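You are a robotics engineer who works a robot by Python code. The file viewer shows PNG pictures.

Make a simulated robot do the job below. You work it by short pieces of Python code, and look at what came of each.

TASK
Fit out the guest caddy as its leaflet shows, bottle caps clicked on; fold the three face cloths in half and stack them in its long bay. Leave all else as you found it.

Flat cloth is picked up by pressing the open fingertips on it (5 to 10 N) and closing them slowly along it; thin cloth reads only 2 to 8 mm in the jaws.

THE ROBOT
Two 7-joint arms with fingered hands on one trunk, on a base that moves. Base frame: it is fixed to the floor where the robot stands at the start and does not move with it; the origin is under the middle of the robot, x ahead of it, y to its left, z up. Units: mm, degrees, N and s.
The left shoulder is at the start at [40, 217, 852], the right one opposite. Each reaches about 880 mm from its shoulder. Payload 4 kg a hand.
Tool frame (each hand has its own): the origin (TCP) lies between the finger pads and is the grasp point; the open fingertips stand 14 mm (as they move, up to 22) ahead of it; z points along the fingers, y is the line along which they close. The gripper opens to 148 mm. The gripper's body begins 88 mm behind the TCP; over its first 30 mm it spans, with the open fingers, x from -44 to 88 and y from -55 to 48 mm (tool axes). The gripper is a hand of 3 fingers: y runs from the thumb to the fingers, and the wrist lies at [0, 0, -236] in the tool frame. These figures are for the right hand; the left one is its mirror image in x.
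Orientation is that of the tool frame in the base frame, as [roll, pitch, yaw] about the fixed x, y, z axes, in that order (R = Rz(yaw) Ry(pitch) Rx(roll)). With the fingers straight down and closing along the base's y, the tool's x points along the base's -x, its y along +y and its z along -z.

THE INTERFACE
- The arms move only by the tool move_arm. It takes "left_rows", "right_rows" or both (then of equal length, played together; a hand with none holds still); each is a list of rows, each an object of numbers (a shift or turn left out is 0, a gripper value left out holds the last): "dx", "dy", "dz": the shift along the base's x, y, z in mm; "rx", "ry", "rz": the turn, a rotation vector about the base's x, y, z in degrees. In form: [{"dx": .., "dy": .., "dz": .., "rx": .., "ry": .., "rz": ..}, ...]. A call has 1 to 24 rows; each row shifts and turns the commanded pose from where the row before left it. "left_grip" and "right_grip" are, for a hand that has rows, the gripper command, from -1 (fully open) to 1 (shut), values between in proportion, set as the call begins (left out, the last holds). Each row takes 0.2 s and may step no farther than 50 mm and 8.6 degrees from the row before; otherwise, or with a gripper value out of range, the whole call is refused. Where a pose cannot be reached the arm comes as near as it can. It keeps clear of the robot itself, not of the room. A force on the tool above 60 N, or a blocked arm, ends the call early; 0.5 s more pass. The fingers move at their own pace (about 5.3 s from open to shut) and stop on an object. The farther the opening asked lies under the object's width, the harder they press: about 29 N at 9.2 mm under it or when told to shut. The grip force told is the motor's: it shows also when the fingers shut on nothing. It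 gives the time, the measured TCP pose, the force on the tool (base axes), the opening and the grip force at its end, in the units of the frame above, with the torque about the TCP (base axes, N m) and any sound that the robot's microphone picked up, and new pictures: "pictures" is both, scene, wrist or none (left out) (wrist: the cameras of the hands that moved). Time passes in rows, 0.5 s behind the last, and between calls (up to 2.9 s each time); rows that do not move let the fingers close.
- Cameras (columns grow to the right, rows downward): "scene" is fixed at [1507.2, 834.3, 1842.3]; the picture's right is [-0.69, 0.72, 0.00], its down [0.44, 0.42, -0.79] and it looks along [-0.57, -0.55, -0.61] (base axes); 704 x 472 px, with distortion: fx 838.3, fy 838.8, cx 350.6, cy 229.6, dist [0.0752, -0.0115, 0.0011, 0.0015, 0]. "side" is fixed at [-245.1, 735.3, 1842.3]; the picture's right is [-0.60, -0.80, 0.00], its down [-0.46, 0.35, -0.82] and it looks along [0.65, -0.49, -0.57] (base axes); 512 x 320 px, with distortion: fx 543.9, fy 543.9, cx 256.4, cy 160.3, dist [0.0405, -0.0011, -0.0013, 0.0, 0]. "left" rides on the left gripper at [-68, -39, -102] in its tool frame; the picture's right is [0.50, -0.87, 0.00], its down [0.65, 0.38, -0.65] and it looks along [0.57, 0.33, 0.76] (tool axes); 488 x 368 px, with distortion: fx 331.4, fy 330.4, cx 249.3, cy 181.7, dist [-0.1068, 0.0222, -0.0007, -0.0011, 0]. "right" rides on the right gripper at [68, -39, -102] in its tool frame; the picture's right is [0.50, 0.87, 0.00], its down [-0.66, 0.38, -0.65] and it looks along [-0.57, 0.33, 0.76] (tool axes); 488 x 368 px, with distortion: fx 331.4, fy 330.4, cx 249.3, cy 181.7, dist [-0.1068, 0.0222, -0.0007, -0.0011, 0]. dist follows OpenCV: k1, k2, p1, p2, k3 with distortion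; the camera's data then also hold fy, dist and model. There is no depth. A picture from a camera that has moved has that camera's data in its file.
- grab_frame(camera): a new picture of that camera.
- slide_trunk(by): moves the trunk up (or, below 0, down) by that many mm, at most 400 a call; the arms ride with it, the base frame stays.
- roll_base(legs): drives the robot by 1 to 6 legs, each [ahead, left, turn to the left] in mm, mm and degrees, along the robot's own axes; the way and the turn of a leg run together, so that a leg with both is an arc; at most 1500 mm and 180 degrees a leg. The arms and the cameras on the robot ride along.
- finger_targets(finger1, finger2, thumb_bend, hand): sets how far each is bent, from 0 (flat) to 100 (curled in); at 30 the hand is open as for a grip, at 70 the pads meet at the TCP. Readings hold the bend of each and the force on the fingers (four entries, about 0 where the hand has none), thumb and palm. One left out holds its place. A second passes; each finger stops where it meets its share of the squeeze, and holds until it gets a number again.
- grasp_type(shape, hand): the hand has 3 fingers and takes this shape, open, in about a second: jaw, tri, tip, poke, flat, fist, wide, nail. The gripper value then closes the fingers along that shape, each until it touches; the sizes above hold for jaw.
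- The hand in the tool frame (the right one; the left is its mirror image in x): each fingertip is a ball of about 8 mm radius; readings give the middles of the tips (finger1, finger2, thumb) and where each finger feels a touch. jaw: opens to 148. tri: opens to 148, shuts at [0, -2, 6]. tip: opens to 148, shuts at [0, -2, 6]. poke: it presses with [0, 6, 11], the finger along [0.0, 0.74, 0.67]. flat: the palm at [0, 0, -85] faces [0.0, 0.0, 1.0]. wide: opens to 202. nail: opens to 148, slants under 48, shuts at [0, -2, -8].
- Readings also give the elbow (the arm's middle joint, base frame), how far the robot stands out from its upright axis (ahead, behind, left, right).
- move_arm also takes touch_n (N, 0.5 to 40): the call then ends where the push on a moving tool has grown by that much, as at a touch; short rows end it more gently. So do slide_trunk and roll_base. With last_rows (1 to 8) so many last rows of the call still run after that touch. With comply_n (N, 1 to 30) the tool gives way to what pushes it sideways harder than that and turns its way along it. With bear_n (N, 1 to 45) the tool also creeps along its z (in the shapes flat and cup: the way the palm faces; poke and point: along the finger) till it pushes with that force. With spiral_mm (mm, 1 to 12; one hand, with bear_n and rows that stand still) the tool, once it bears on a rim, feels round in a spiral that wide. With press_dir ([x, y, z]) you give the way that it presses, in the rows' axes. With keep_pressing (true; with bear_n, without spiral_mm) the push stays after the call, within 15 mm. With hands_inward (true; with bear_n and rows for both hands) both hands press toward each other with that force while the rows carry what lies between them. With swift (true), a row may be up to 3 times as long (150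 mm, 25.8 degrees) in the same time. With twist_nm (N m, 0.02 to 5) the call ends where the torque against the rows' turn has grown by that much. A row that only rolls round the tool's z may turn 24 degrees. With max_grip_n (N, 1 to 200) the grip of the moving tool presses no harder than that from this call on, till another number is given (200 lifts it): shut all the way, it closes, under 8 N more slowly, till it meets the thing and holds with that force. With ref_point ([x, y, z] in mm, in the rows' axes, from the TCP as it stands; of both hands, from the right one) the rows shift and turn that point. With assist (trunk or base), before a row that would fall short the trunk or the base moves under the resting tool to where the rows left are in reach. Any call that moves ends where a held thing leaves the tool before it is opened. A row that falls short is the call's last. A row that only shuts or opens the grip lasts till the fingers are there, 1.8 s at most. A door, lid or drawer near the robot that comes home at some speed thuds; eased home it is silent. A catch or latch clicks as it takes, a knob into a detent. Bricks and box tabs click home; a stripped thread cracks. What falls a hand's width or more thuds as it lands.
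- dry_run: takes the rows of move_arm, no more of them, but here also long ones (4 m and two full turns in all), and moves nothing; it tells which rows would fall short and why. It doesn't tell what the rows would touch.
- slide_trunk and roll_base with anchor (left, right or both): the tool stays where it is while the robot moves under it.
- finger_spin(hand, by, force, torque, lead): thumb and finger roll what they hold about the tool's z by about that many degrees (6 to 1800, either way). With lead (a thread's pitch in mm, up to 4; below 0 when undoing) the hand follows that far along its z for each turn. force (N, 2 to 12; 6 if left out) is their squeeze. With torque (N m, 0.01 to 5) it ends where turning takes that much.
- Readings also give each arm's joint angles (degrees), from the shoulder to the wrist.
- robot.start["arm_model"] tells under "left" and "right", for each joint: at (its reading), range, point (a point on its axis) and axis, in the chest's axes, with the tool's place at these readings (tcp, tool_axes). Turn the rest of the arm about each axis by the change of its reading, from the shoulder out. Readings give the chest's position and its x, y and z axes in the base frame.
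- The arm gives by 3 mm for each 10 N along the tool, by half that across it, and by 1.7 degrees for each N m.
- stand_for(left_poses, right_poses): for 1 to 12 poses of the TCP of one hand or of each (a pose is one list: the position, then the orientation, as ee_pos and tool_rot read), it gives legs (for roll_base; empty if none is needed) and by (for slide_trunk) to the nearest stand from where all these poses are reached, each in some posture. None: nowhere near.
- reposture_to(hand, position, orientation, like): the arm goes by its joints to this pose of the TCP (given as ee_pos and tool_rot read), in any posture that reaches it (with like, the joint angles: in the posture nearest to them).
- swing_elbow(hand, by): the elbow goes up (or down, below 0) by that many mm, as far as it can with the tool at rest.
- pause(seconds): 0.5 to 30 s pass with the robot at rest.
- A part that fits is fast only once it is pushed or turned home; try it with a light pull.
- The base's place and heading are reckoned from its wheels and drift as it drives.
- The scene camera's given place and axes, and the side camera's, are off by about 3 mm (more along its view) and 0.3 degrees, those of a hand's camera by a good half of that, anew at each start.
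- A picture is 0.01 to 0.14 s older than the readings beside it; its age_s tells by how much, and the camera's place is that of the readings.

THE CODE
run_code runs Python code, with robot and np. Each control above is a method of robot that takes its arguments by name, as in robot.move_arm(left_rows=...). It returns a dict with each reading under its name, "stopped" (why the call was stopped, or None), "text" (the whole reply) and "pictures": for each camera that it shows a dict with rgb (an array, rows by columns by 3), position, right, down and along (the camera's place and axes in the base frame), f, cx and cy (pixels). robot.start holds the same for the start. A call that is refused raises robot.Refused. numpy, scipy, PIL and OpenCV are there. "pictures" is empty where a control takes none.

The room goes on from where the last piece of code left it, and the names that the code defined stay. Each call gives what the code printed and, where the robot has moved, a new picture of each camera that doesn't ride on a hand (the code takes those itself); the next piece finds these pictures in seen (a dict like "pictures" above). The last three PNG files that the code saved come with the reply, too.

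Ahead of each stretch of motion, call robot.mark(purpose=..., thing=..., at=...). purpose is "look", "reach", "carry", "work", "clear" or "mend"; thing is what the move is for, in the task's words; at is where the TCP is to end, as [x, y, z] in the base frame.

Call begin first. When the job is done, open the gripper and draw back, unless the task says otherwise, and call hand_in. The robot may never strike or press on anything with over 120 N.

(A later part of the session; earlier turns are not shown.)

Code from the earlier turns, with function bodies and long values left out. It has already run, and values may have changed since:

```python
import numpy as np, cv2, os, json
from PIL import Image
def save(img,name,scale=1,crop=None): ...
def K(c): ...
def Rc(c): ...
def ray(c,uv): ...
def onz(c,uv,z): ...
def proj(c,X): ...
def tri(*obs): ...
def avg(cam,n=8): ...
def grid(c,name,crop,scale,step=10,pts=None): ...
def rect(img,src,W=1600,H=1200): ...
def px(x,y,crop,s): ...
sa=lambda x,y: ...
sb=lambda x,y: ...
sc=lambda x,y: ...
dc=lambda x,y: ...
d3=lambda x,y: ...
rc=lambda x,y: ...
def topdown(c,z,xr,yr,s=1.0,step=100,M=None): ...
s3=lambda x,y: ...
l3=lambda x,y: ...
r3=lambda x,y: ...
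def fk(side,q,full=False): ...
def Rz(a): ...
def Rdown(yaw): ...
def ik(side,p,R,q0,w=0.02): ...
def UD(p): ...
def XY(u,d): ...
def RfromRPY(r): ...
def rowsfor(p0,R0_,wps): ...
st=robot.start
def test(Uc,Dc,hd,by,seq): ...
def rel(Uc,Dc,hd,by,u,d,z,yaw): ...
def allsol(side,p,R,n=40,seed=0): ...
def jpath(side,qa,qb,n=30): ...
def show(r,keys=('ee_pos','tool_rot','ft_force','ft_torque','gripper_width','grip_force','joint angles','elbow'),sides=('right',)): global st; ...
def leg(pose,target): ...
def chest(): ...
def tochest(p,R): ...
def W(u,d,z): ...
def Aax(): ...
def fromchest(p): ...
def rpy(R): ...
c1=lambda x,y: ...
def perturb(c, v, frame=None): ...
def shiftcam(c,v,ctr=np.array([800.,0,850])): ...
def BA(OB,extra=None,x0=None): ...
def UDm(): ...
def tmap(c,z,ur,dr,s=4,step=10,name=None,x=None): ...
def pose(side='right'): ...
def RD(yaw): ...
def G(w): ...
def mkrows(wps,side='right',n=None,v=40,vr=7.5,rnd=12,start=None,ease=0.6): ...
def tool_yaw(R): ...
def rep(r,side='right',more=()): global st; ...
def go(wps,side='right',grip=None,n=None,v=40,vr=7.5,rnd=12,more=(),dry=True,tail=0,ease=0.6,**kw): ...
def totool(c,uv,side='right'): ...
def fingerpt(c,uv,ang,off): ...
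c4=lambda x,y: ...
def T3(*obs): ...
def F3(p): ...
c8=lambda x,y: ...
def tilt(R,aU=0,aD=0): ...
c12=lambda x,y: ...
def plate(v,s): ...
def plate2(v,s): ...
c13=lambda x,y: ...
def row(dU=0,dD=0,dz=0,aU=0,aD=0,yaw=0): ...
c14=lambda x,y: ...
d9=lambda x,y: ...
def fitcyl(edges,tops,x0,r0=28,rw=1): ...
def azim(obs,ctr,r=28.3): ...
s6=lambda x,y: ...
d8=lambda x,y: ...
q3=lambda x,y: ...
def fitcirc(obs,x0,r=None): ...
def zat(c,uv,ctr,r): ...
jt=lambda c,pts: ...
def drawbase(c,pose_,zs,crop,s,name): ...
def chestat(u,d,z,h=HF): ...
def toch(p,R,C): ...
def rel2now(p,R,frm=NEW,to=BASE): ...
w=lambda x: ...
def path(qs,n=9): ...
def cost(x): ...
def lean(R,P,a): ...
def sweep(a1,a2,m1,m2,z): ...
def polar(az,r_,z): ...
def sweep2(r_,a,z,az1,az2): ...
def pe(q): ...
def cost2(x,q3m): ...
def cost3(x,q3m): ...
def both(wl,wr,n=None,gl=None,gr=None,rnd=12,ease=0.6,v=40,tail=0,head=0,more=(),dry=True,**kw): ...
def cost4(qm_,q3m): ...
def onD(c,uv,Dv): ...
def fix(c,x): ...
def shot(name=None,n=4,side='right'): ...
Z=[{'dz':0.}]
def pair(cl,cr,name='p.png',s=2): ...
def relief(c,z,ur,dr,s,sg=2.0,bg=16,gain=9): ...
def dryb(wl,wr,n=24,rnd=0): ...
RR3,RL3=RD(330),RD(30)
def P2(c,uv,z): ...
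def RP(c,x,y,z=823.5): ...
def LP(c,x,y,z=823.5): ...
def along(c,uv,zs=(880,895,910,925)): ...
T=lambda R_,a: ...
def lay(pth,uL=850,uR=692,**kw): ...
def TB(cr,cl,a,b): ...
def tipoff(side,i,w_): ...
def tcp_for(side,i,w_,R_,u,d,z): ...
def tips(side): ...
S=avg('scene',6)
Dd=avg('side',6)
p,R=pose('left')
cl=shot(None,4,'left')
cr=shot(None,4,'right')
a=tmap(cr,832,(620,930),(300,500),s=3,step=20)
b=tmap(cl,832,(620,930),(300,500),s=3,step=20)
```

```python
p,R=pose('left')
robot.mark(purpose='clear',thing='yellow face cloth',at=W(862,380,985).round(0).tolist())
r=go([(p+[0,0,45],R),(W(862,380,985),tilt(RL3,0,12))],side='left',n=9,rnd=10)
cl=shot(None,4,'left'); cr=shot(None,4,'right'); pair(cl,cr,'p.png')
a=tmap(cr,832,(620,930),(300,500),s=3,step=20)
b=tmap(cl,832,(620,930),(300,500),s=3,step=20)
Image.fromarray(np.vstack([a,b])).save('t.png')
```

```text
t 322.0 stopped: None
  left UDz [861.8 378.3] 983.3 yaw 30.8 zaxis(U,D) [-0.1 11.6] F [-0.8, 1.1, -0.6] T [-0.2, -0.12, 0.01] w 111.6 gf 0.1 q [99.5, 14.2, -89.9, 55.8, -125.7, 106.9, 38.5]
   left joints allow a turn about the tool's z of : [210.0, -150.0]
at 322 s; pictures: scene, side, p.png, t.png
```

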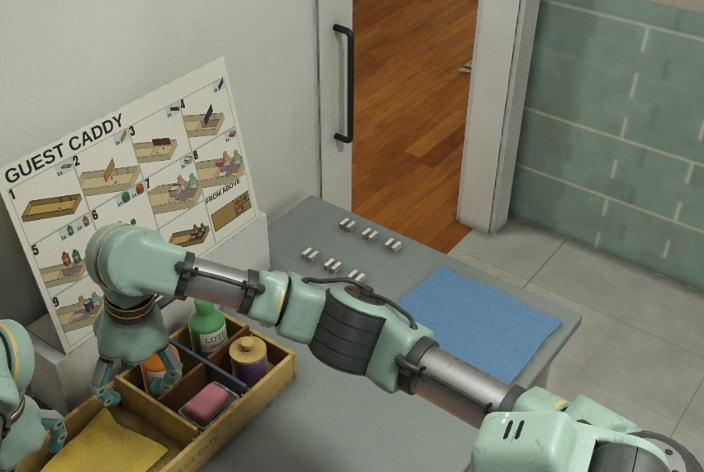

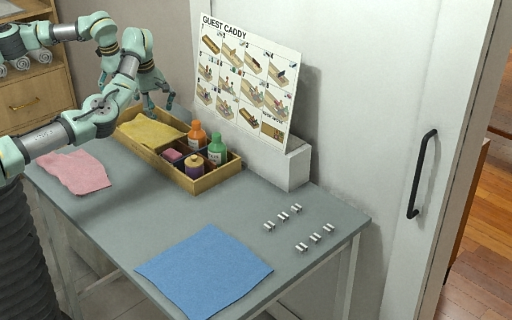

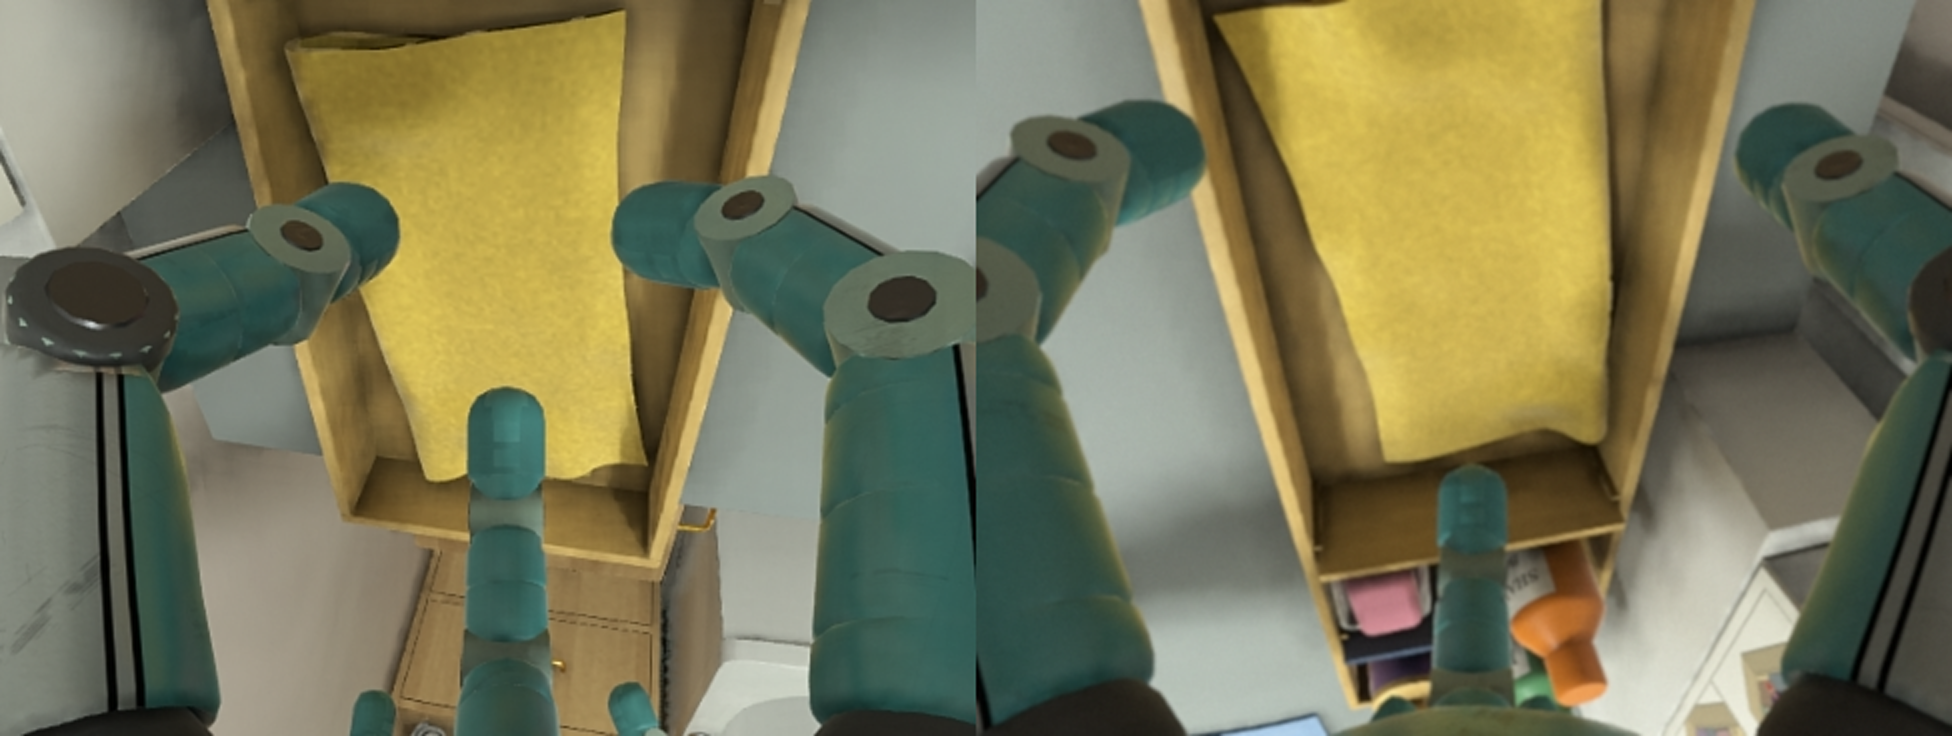

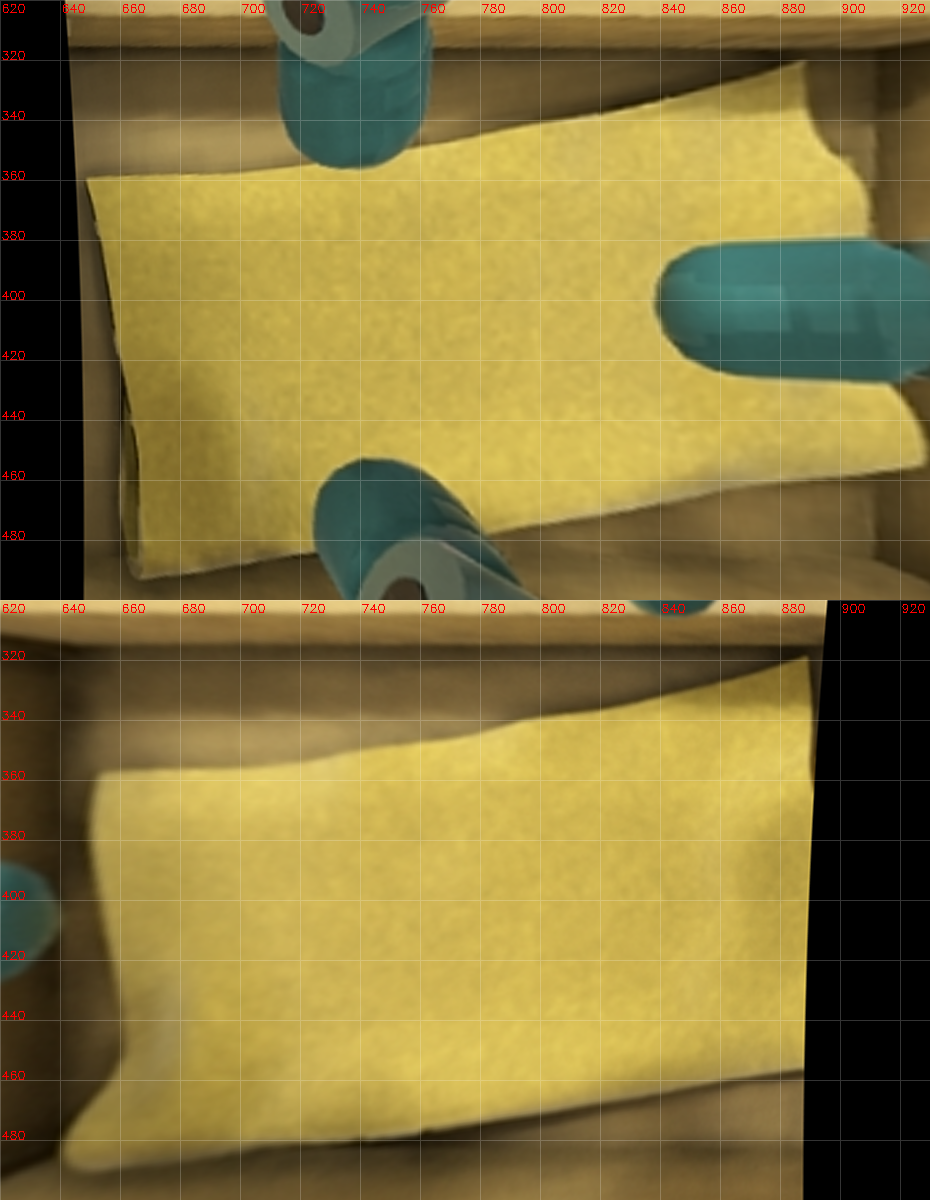

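```python
S=avg('scene',8); S['id']='S'; Dd=avg('side',10); Dd['id']='D'
grid(Dd,'d.png',(100,90,210,170),12)
grid(S,'s.png',(0,380,200,472),7)
print('fold end left',[P2(cr,((x+.5)/2-.5,(y+.5)/2-.5),z) for x,y in [(427,480)] for z in (832,840,848,856)])
grid(cr,'r.png',(190,190,350,270),10)
```

```text
fold end left [array([928.9, 454.4]), array([918.5, 451.5]), array([908.2, 448.5]), array([897.9, 445.5])]
at 322 s; pictures: d.png, s.png, r.png
```

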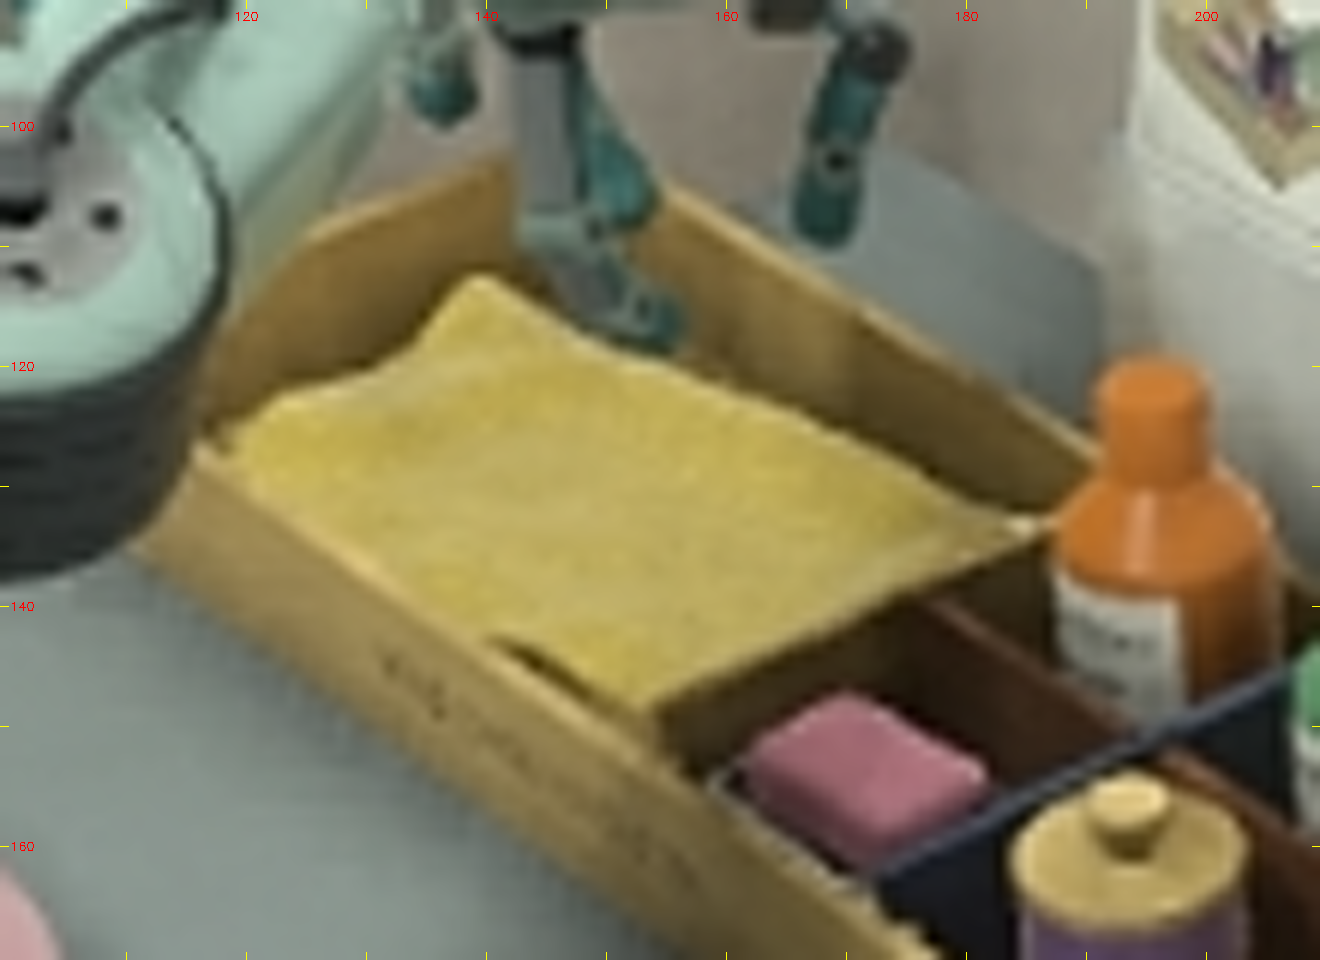

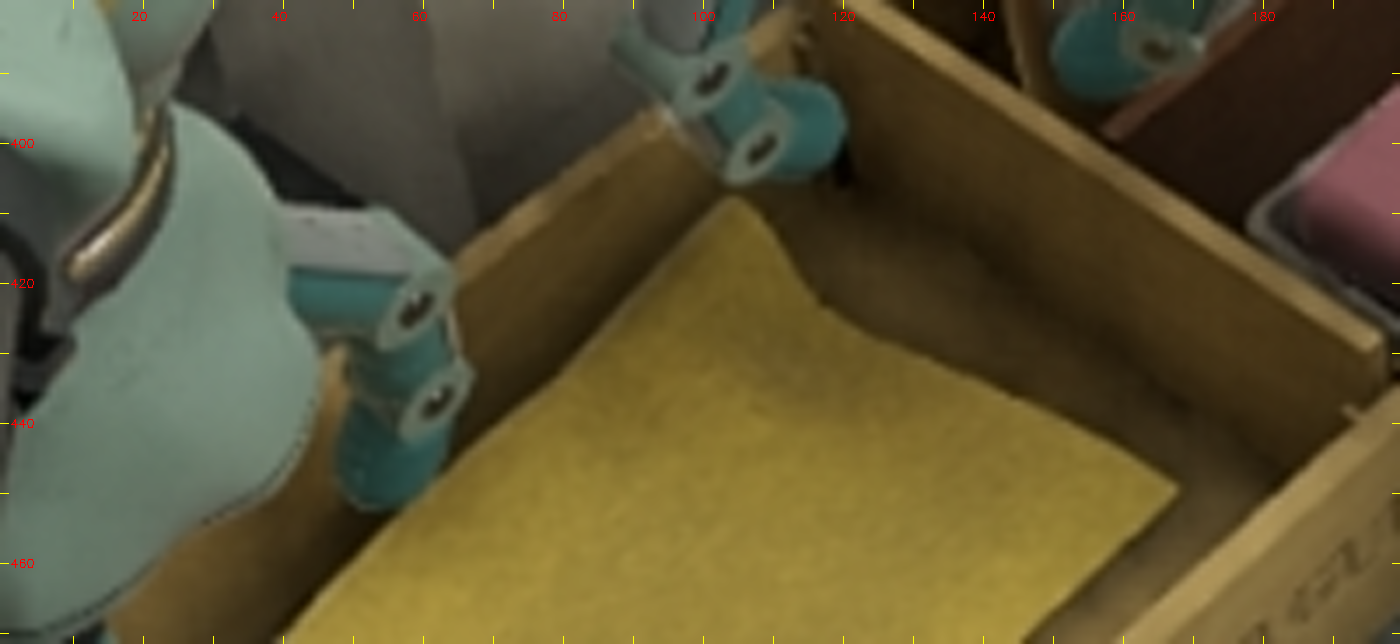

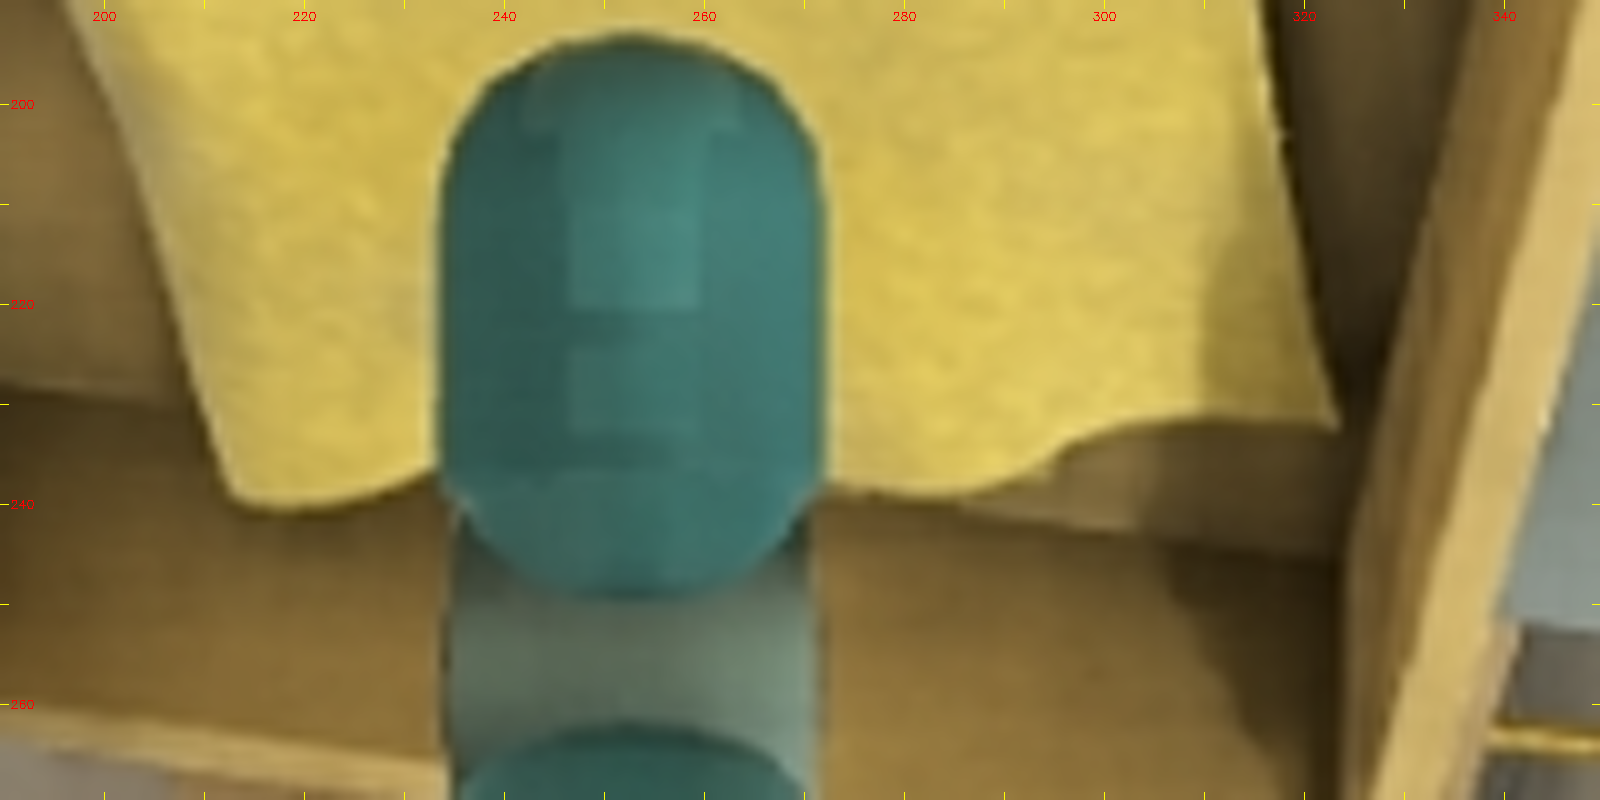

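```python
print(T3((cr,(213.5,239.5)),(Dd,(139.7,112.6))))
print(T3((cr,(143.5,23)),(S,(104.5,408))))
print('topR',T3((cr,(312.5,5.5)),(S,(167.5,449.5))))
print('topL',TB(cr,cl,(646,465),(1213,15)))
print('foldR',TB(cr,cl,(287,46),(1600,443)))
# fold line in side cam at several heights vs hand cam
for px in [(150,118),(160,121.8),(170,126)]:
    print(px,[P2(Dd,px,z) for z in (832,840,848)])
for px in [(205,215),(197,193),(180,150),(165,90)]:
    print(px,[P2(cr,px,z) for z in (832,840,848)])
grid(cr,'r.png',(130,0,330,60),8)
```

```text
(array([905.7, 448.3]), np.float64(847.7), [1.6, 1.6])
(array([659.1, 479.1]), np.float64(855.1), [0.3, 0.3])
topR (array([647.8, 358.7]), np.float64(836.9), [0.4, 0.4])
topL (array([889. , 319.6]), np.float64(831.2), [1.0, 1.0])
foldR (array([660.3, 480.4]), np.float64(849.8), [1.7, 1.7])
(150, 118) [array([868.6, 466.7]), array([856.7, 459.6]), array([844.9, 452.5])]
(160, 121.8) [array([821.8, 477.3]), array([810.3, 470.1]), array([798.7, 462.8])]
(170, 126) [array([773.7, 486. ]), array([762.5, 478.7]), array([751.4, 471.4])]
(205, 215) [array([883.5, 460.8]), array([874.6, 457.6]), array([865.6, 454.5])]
(197, 193) [array([848.3, 466.6]), array([840.5, 463.3]), array([832.6, 460. ])]
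(180, 150) [array([790., 478.]), array([783.9, 474.3]), array([777.9, 470.6])]
(165, 90) [array([724. , 482.7]), array([720. , 478.8]), array([716., 475.])]
at 322 s; pictures: r.png
```

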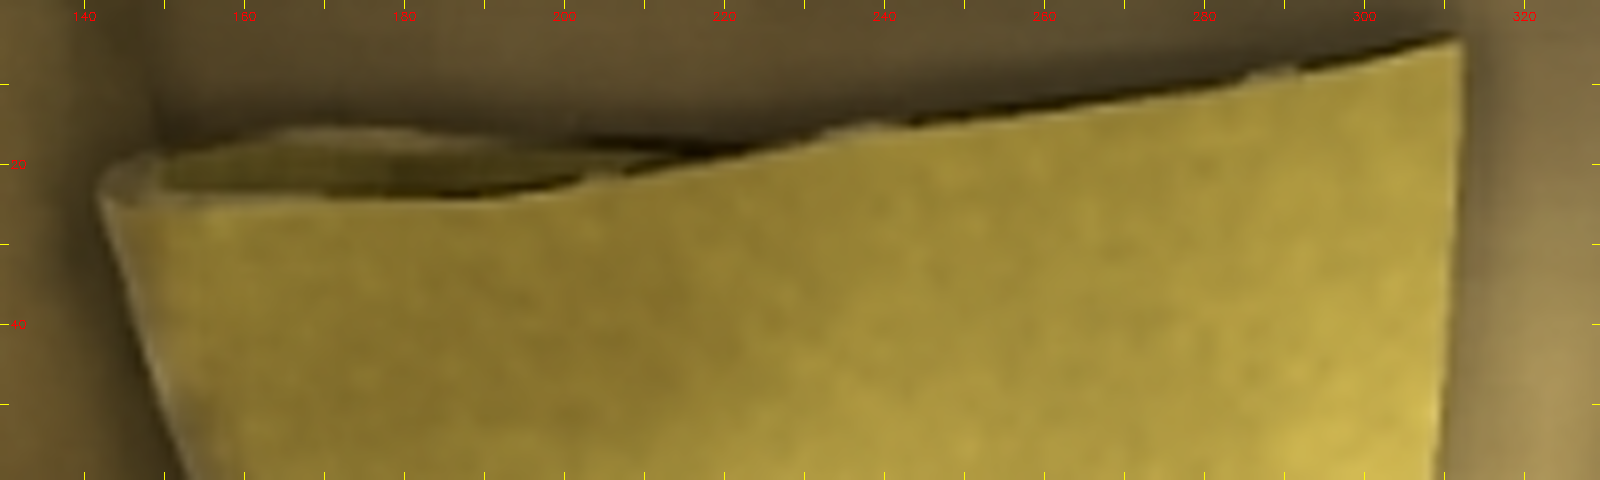

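```python
Rl=tilt(RL3,0,30)
print(UD(tcp_for('left',0,12,Rl,882,414,846)),tcp_for('left',0,12,Rl,882,414,846)[2])
tg=tcp_for('left',0,12,Rl,882,414,848)
robot.mark(purpose='reach',thing='yellow face cloth',at=tg.round(0).tolist())
r=go([(W(866,400,935),tilt(RL3,0,22)),(tg+[0,0,35],Rl),(tg,Rl)],side='left',grip=12,n=20,rnd=10)
print(tips('left'))
cl=shot(None,3,'left'); cr=shot(None,3,'right'); pair(cl,cr,'p.png')
```

```text
[875.  421.5] 857.2582413359522
t 326.5 stopped: None
  left UDz [875.5 420.9] 858.9 yaw 34.0 zaxis(U,D) [-0.  28.6] F [-0.4, 1.4, 0.0] T [-0.22, -0.04, 0.02] w 11.2 gf 0.0 q [83.4, 20.7, -87.8, 69.7, -143.4, 81.6, 61.6]
   left joints allow a turn about the tool's z of : [250.0, -120.0]
[([882.5, 413.6], 847.5), ([861.2, 424.1], 854.3), ([882.1, 434.5], 860.0)]
at 326 s; pictures: scene, side, p.png
```

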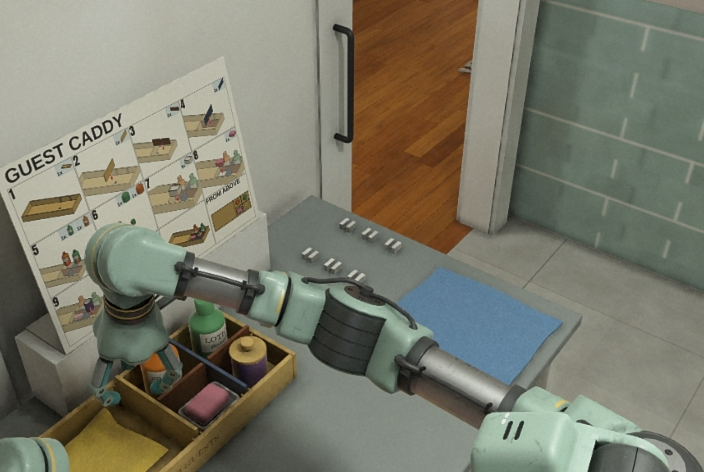

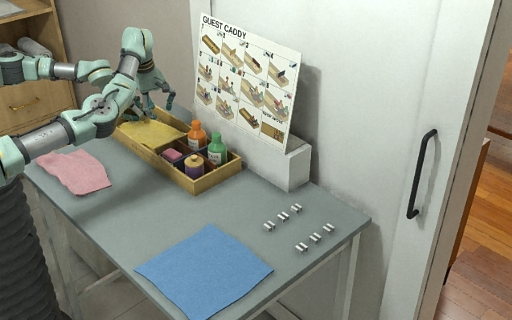

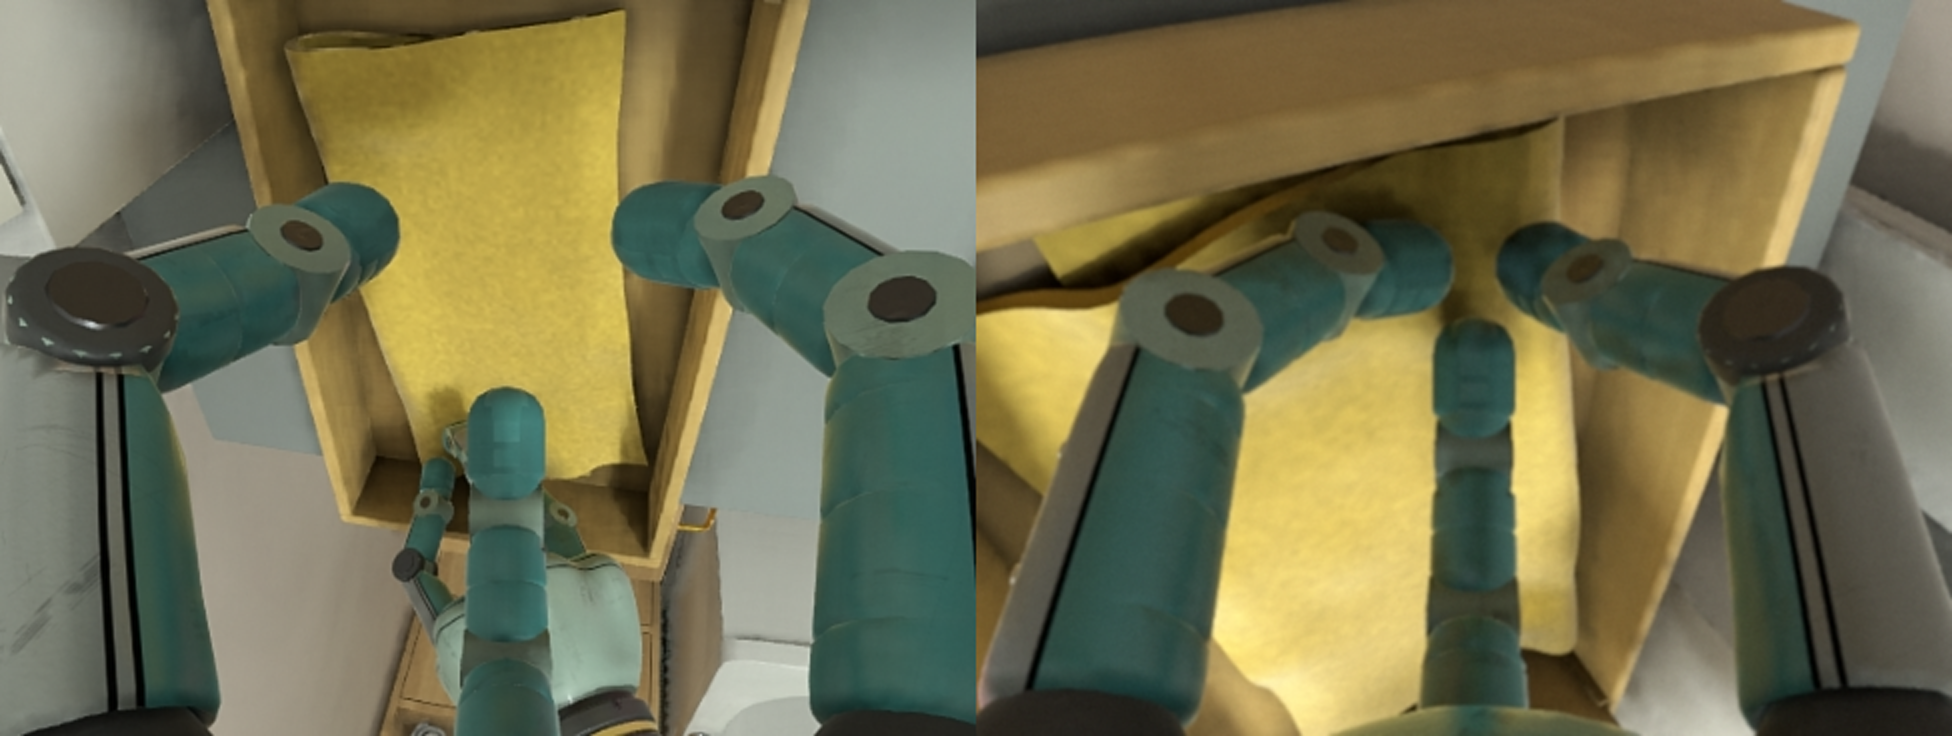

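```python
print('lower corner (edge pts)',LP(cl,1034,237,828),LP(cl,1060,280,828))
p,R=pose('left')
robot.mark(purpose='work',thing='yellow face cloth',at=W(878,449,852).round(0).tolist())
r=rep(robot.move_arm(left_rows=Z*2+[row(dU=.35,dD=3.5)]*8,bear_n=2.5,press_dir=[0,0,-1]),'left')
print(tips('left'))
cl=shot(None,4,'left'); cr=shot(None,4,'right'); pair(cl,cr,'p.png')
a=tmap(cr,832,(620,930),(300,500),s=3,step=20)
b=tmap(cl,830,(620,930),(300,500),s=3,step=20)
Image.fromarray(np.vstack([a,b])).save('t.png')
```

```text
lower corner (edge pts) [900.1 351.7] [891.  352.7]
t 329.1 stopped: None
  left UDz [878.2 448.1] 851.0 yaw 34.0 zaxis(U,D) [ 0.  28.5] F [-1.3, 3.3, 1.7] T [-0.19, -0.08, 0.05] w 12.0 gf 0.1 q [82.5, 16.7, -86.4, 58.3, -140.5, 77.7, 55.7]
   left joints allow a turn about the tool's z of : [240.0, -130.0]
[([884.8, 440.4], 838.3), ([863.9, 451.3], 846.4), ([884.9, 461.7], 852.1)]
at 329 s; pictures: scene, side, p.png, t.png
```

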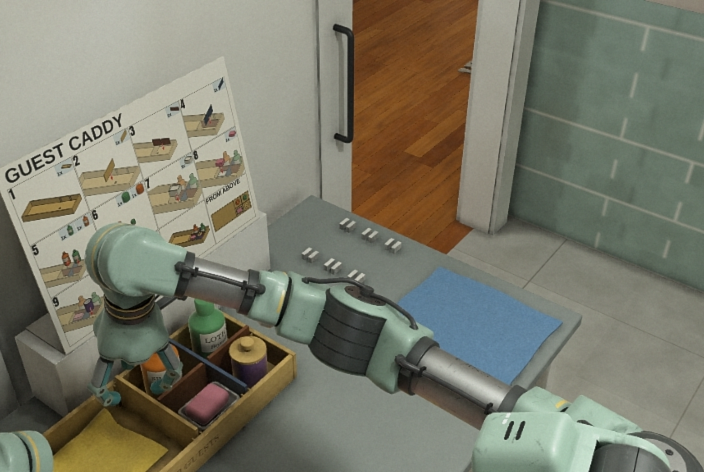

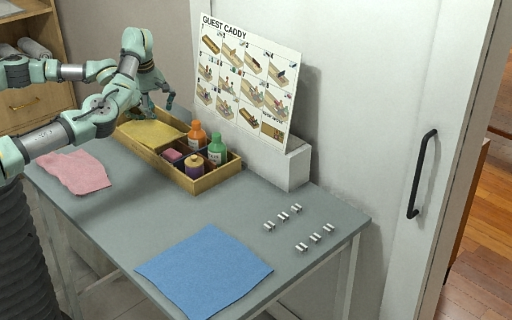

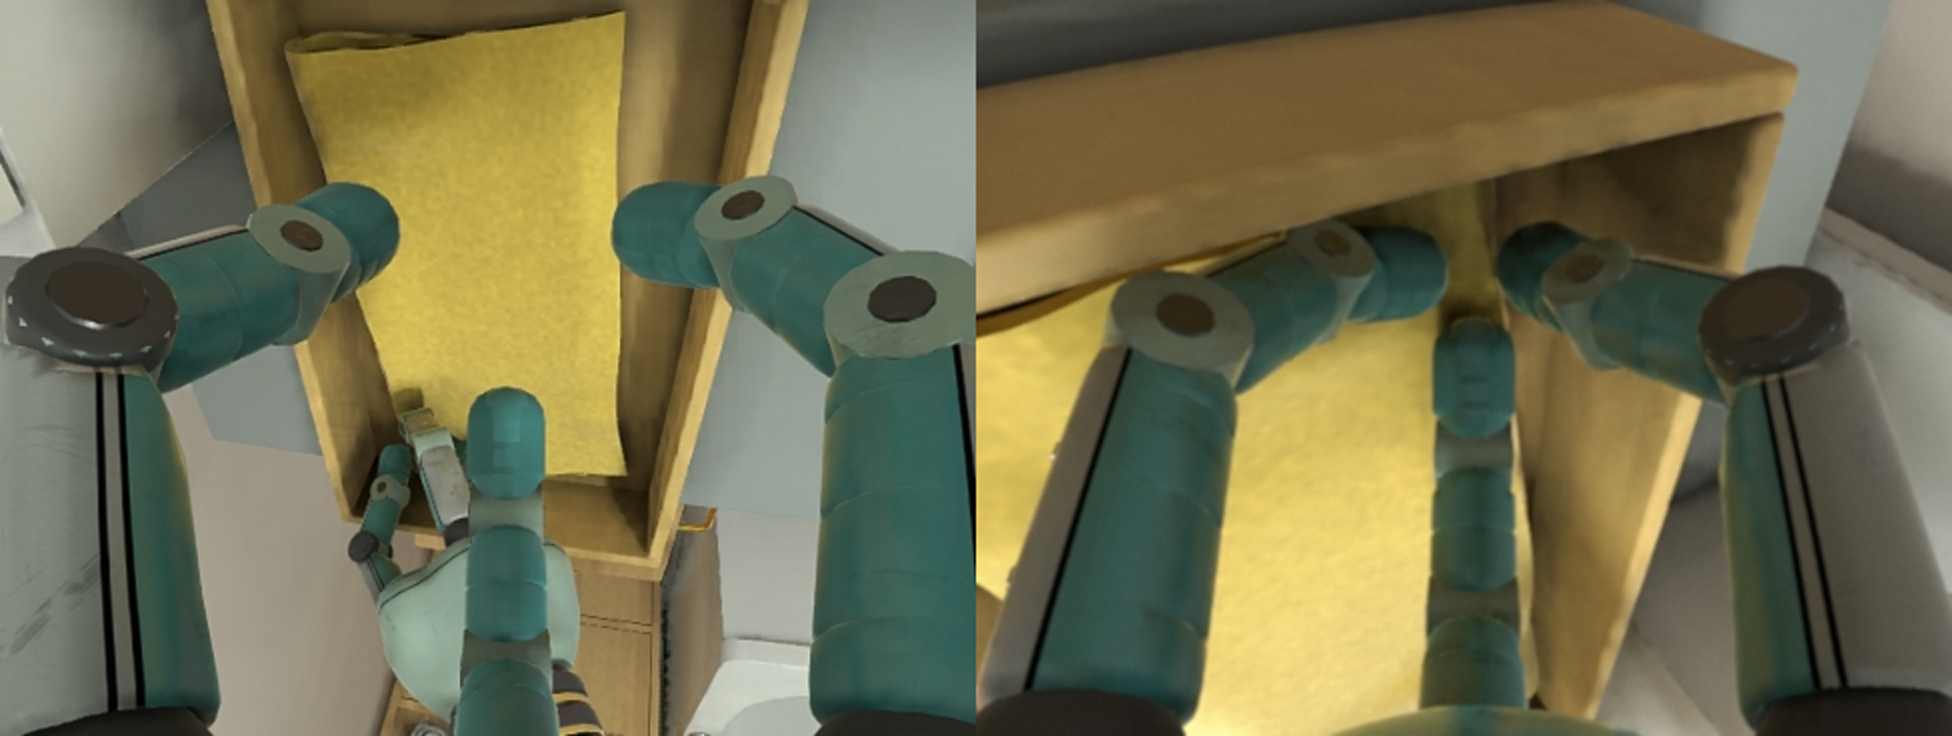

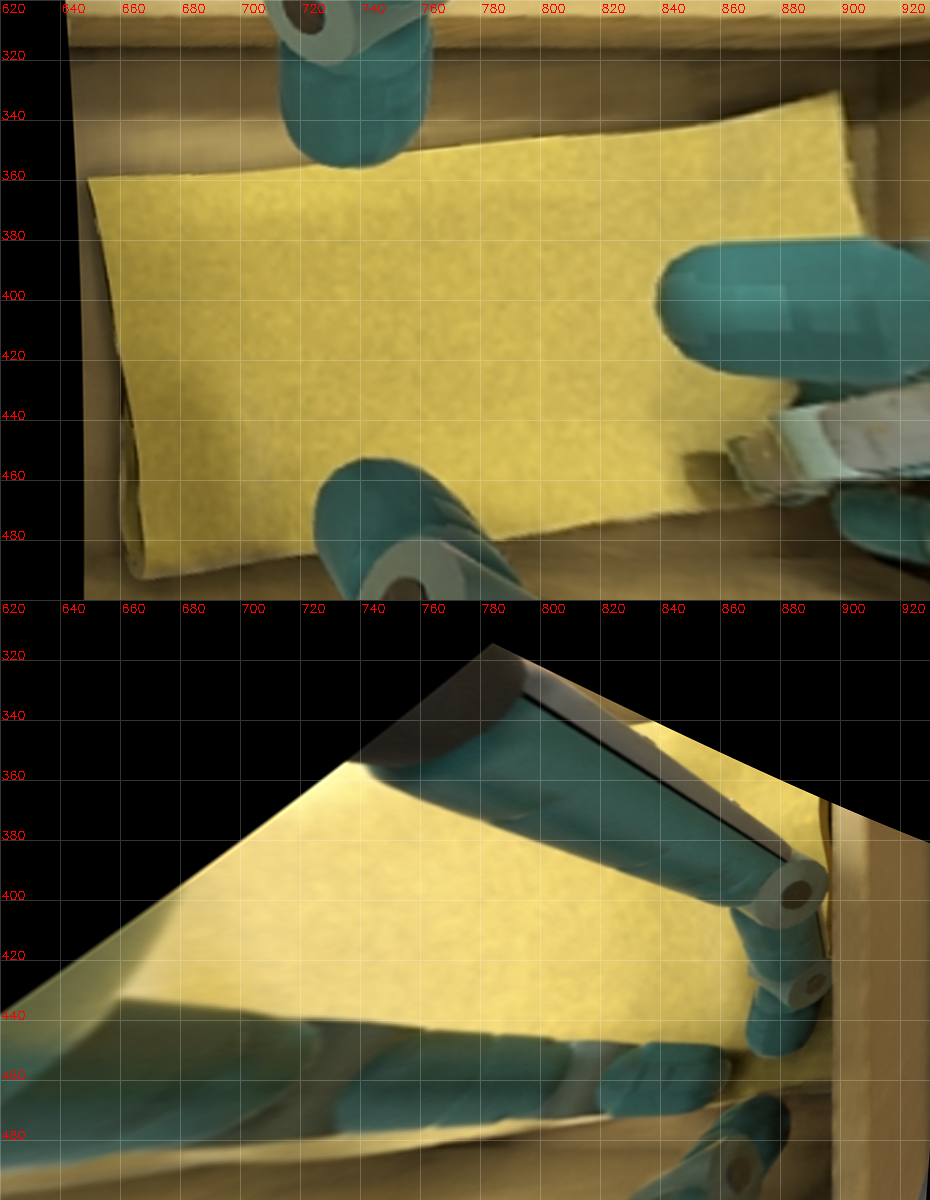

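```python
p,R=pose('left')
robot.mark(purpose='reach',thing='pink face cloth',at=W(662,135,945).round(0).tolist())
wl=[(p+W(-3,-8,50)-W(0,0,0),R),(W(868,370,965),tilt(RL3,0,15)),(W(860,165,950),RL3)]
wr=[(W(670,345,990),tilt(RR3,0,9)),(W(667,280,980),tilt(RR3,0,5)),(W(662,135,950),RR3)]
r=both(wl,wr,n=16,rnd=20,gl=48)
cl=shot(None,4,'left'); cr=shot(None,4,'right'); pair(cl,cr,'p.png')
a=tmap(cr,824,(610,950),(20,220),s=3,step=20)
b=tmap(cl,824,(610,950),(20,220),s=3,step=20)
Image.fromarray(np.vstack([a,b])).save('t.png')
Dd=avg('side',10); Dd['id']='D'; grid(Dd,'d.png',(20,90,210,210),8)
```

```text
t 333.7 stopped: None
  left UDz [860.1 166.9] 948.8 yaw 29.9 zaxis(U,D) [-0.1  0.3] F [-0.2, 0.2, -0.4] T [-0.03, -0.01, -0.01] w 47.6 gf 0.1 q [96.4, 30.3, -86.6, 107.2, -121.8, 115.9, 69.2]
  right UDz [661.4 135. ] 949.5 yaw -29.9 zaxis(U,D) [-0.  -0.1] F [0.1, -0.6, 0.7] T [0.09, 0.01, 0.0] w 47.6 gf 0.0 q [90.1, 27.0, -77.4, 112.1, 139.9, -127.1, -20.0]
   left joints allow a turn about the tool's z of : [240.0, -130.0]
   right joints allow a turn about the tool's z of : [250.0, -180.0]
at 334 s; pictures: scene, side, p.png, t.png, d.png
```

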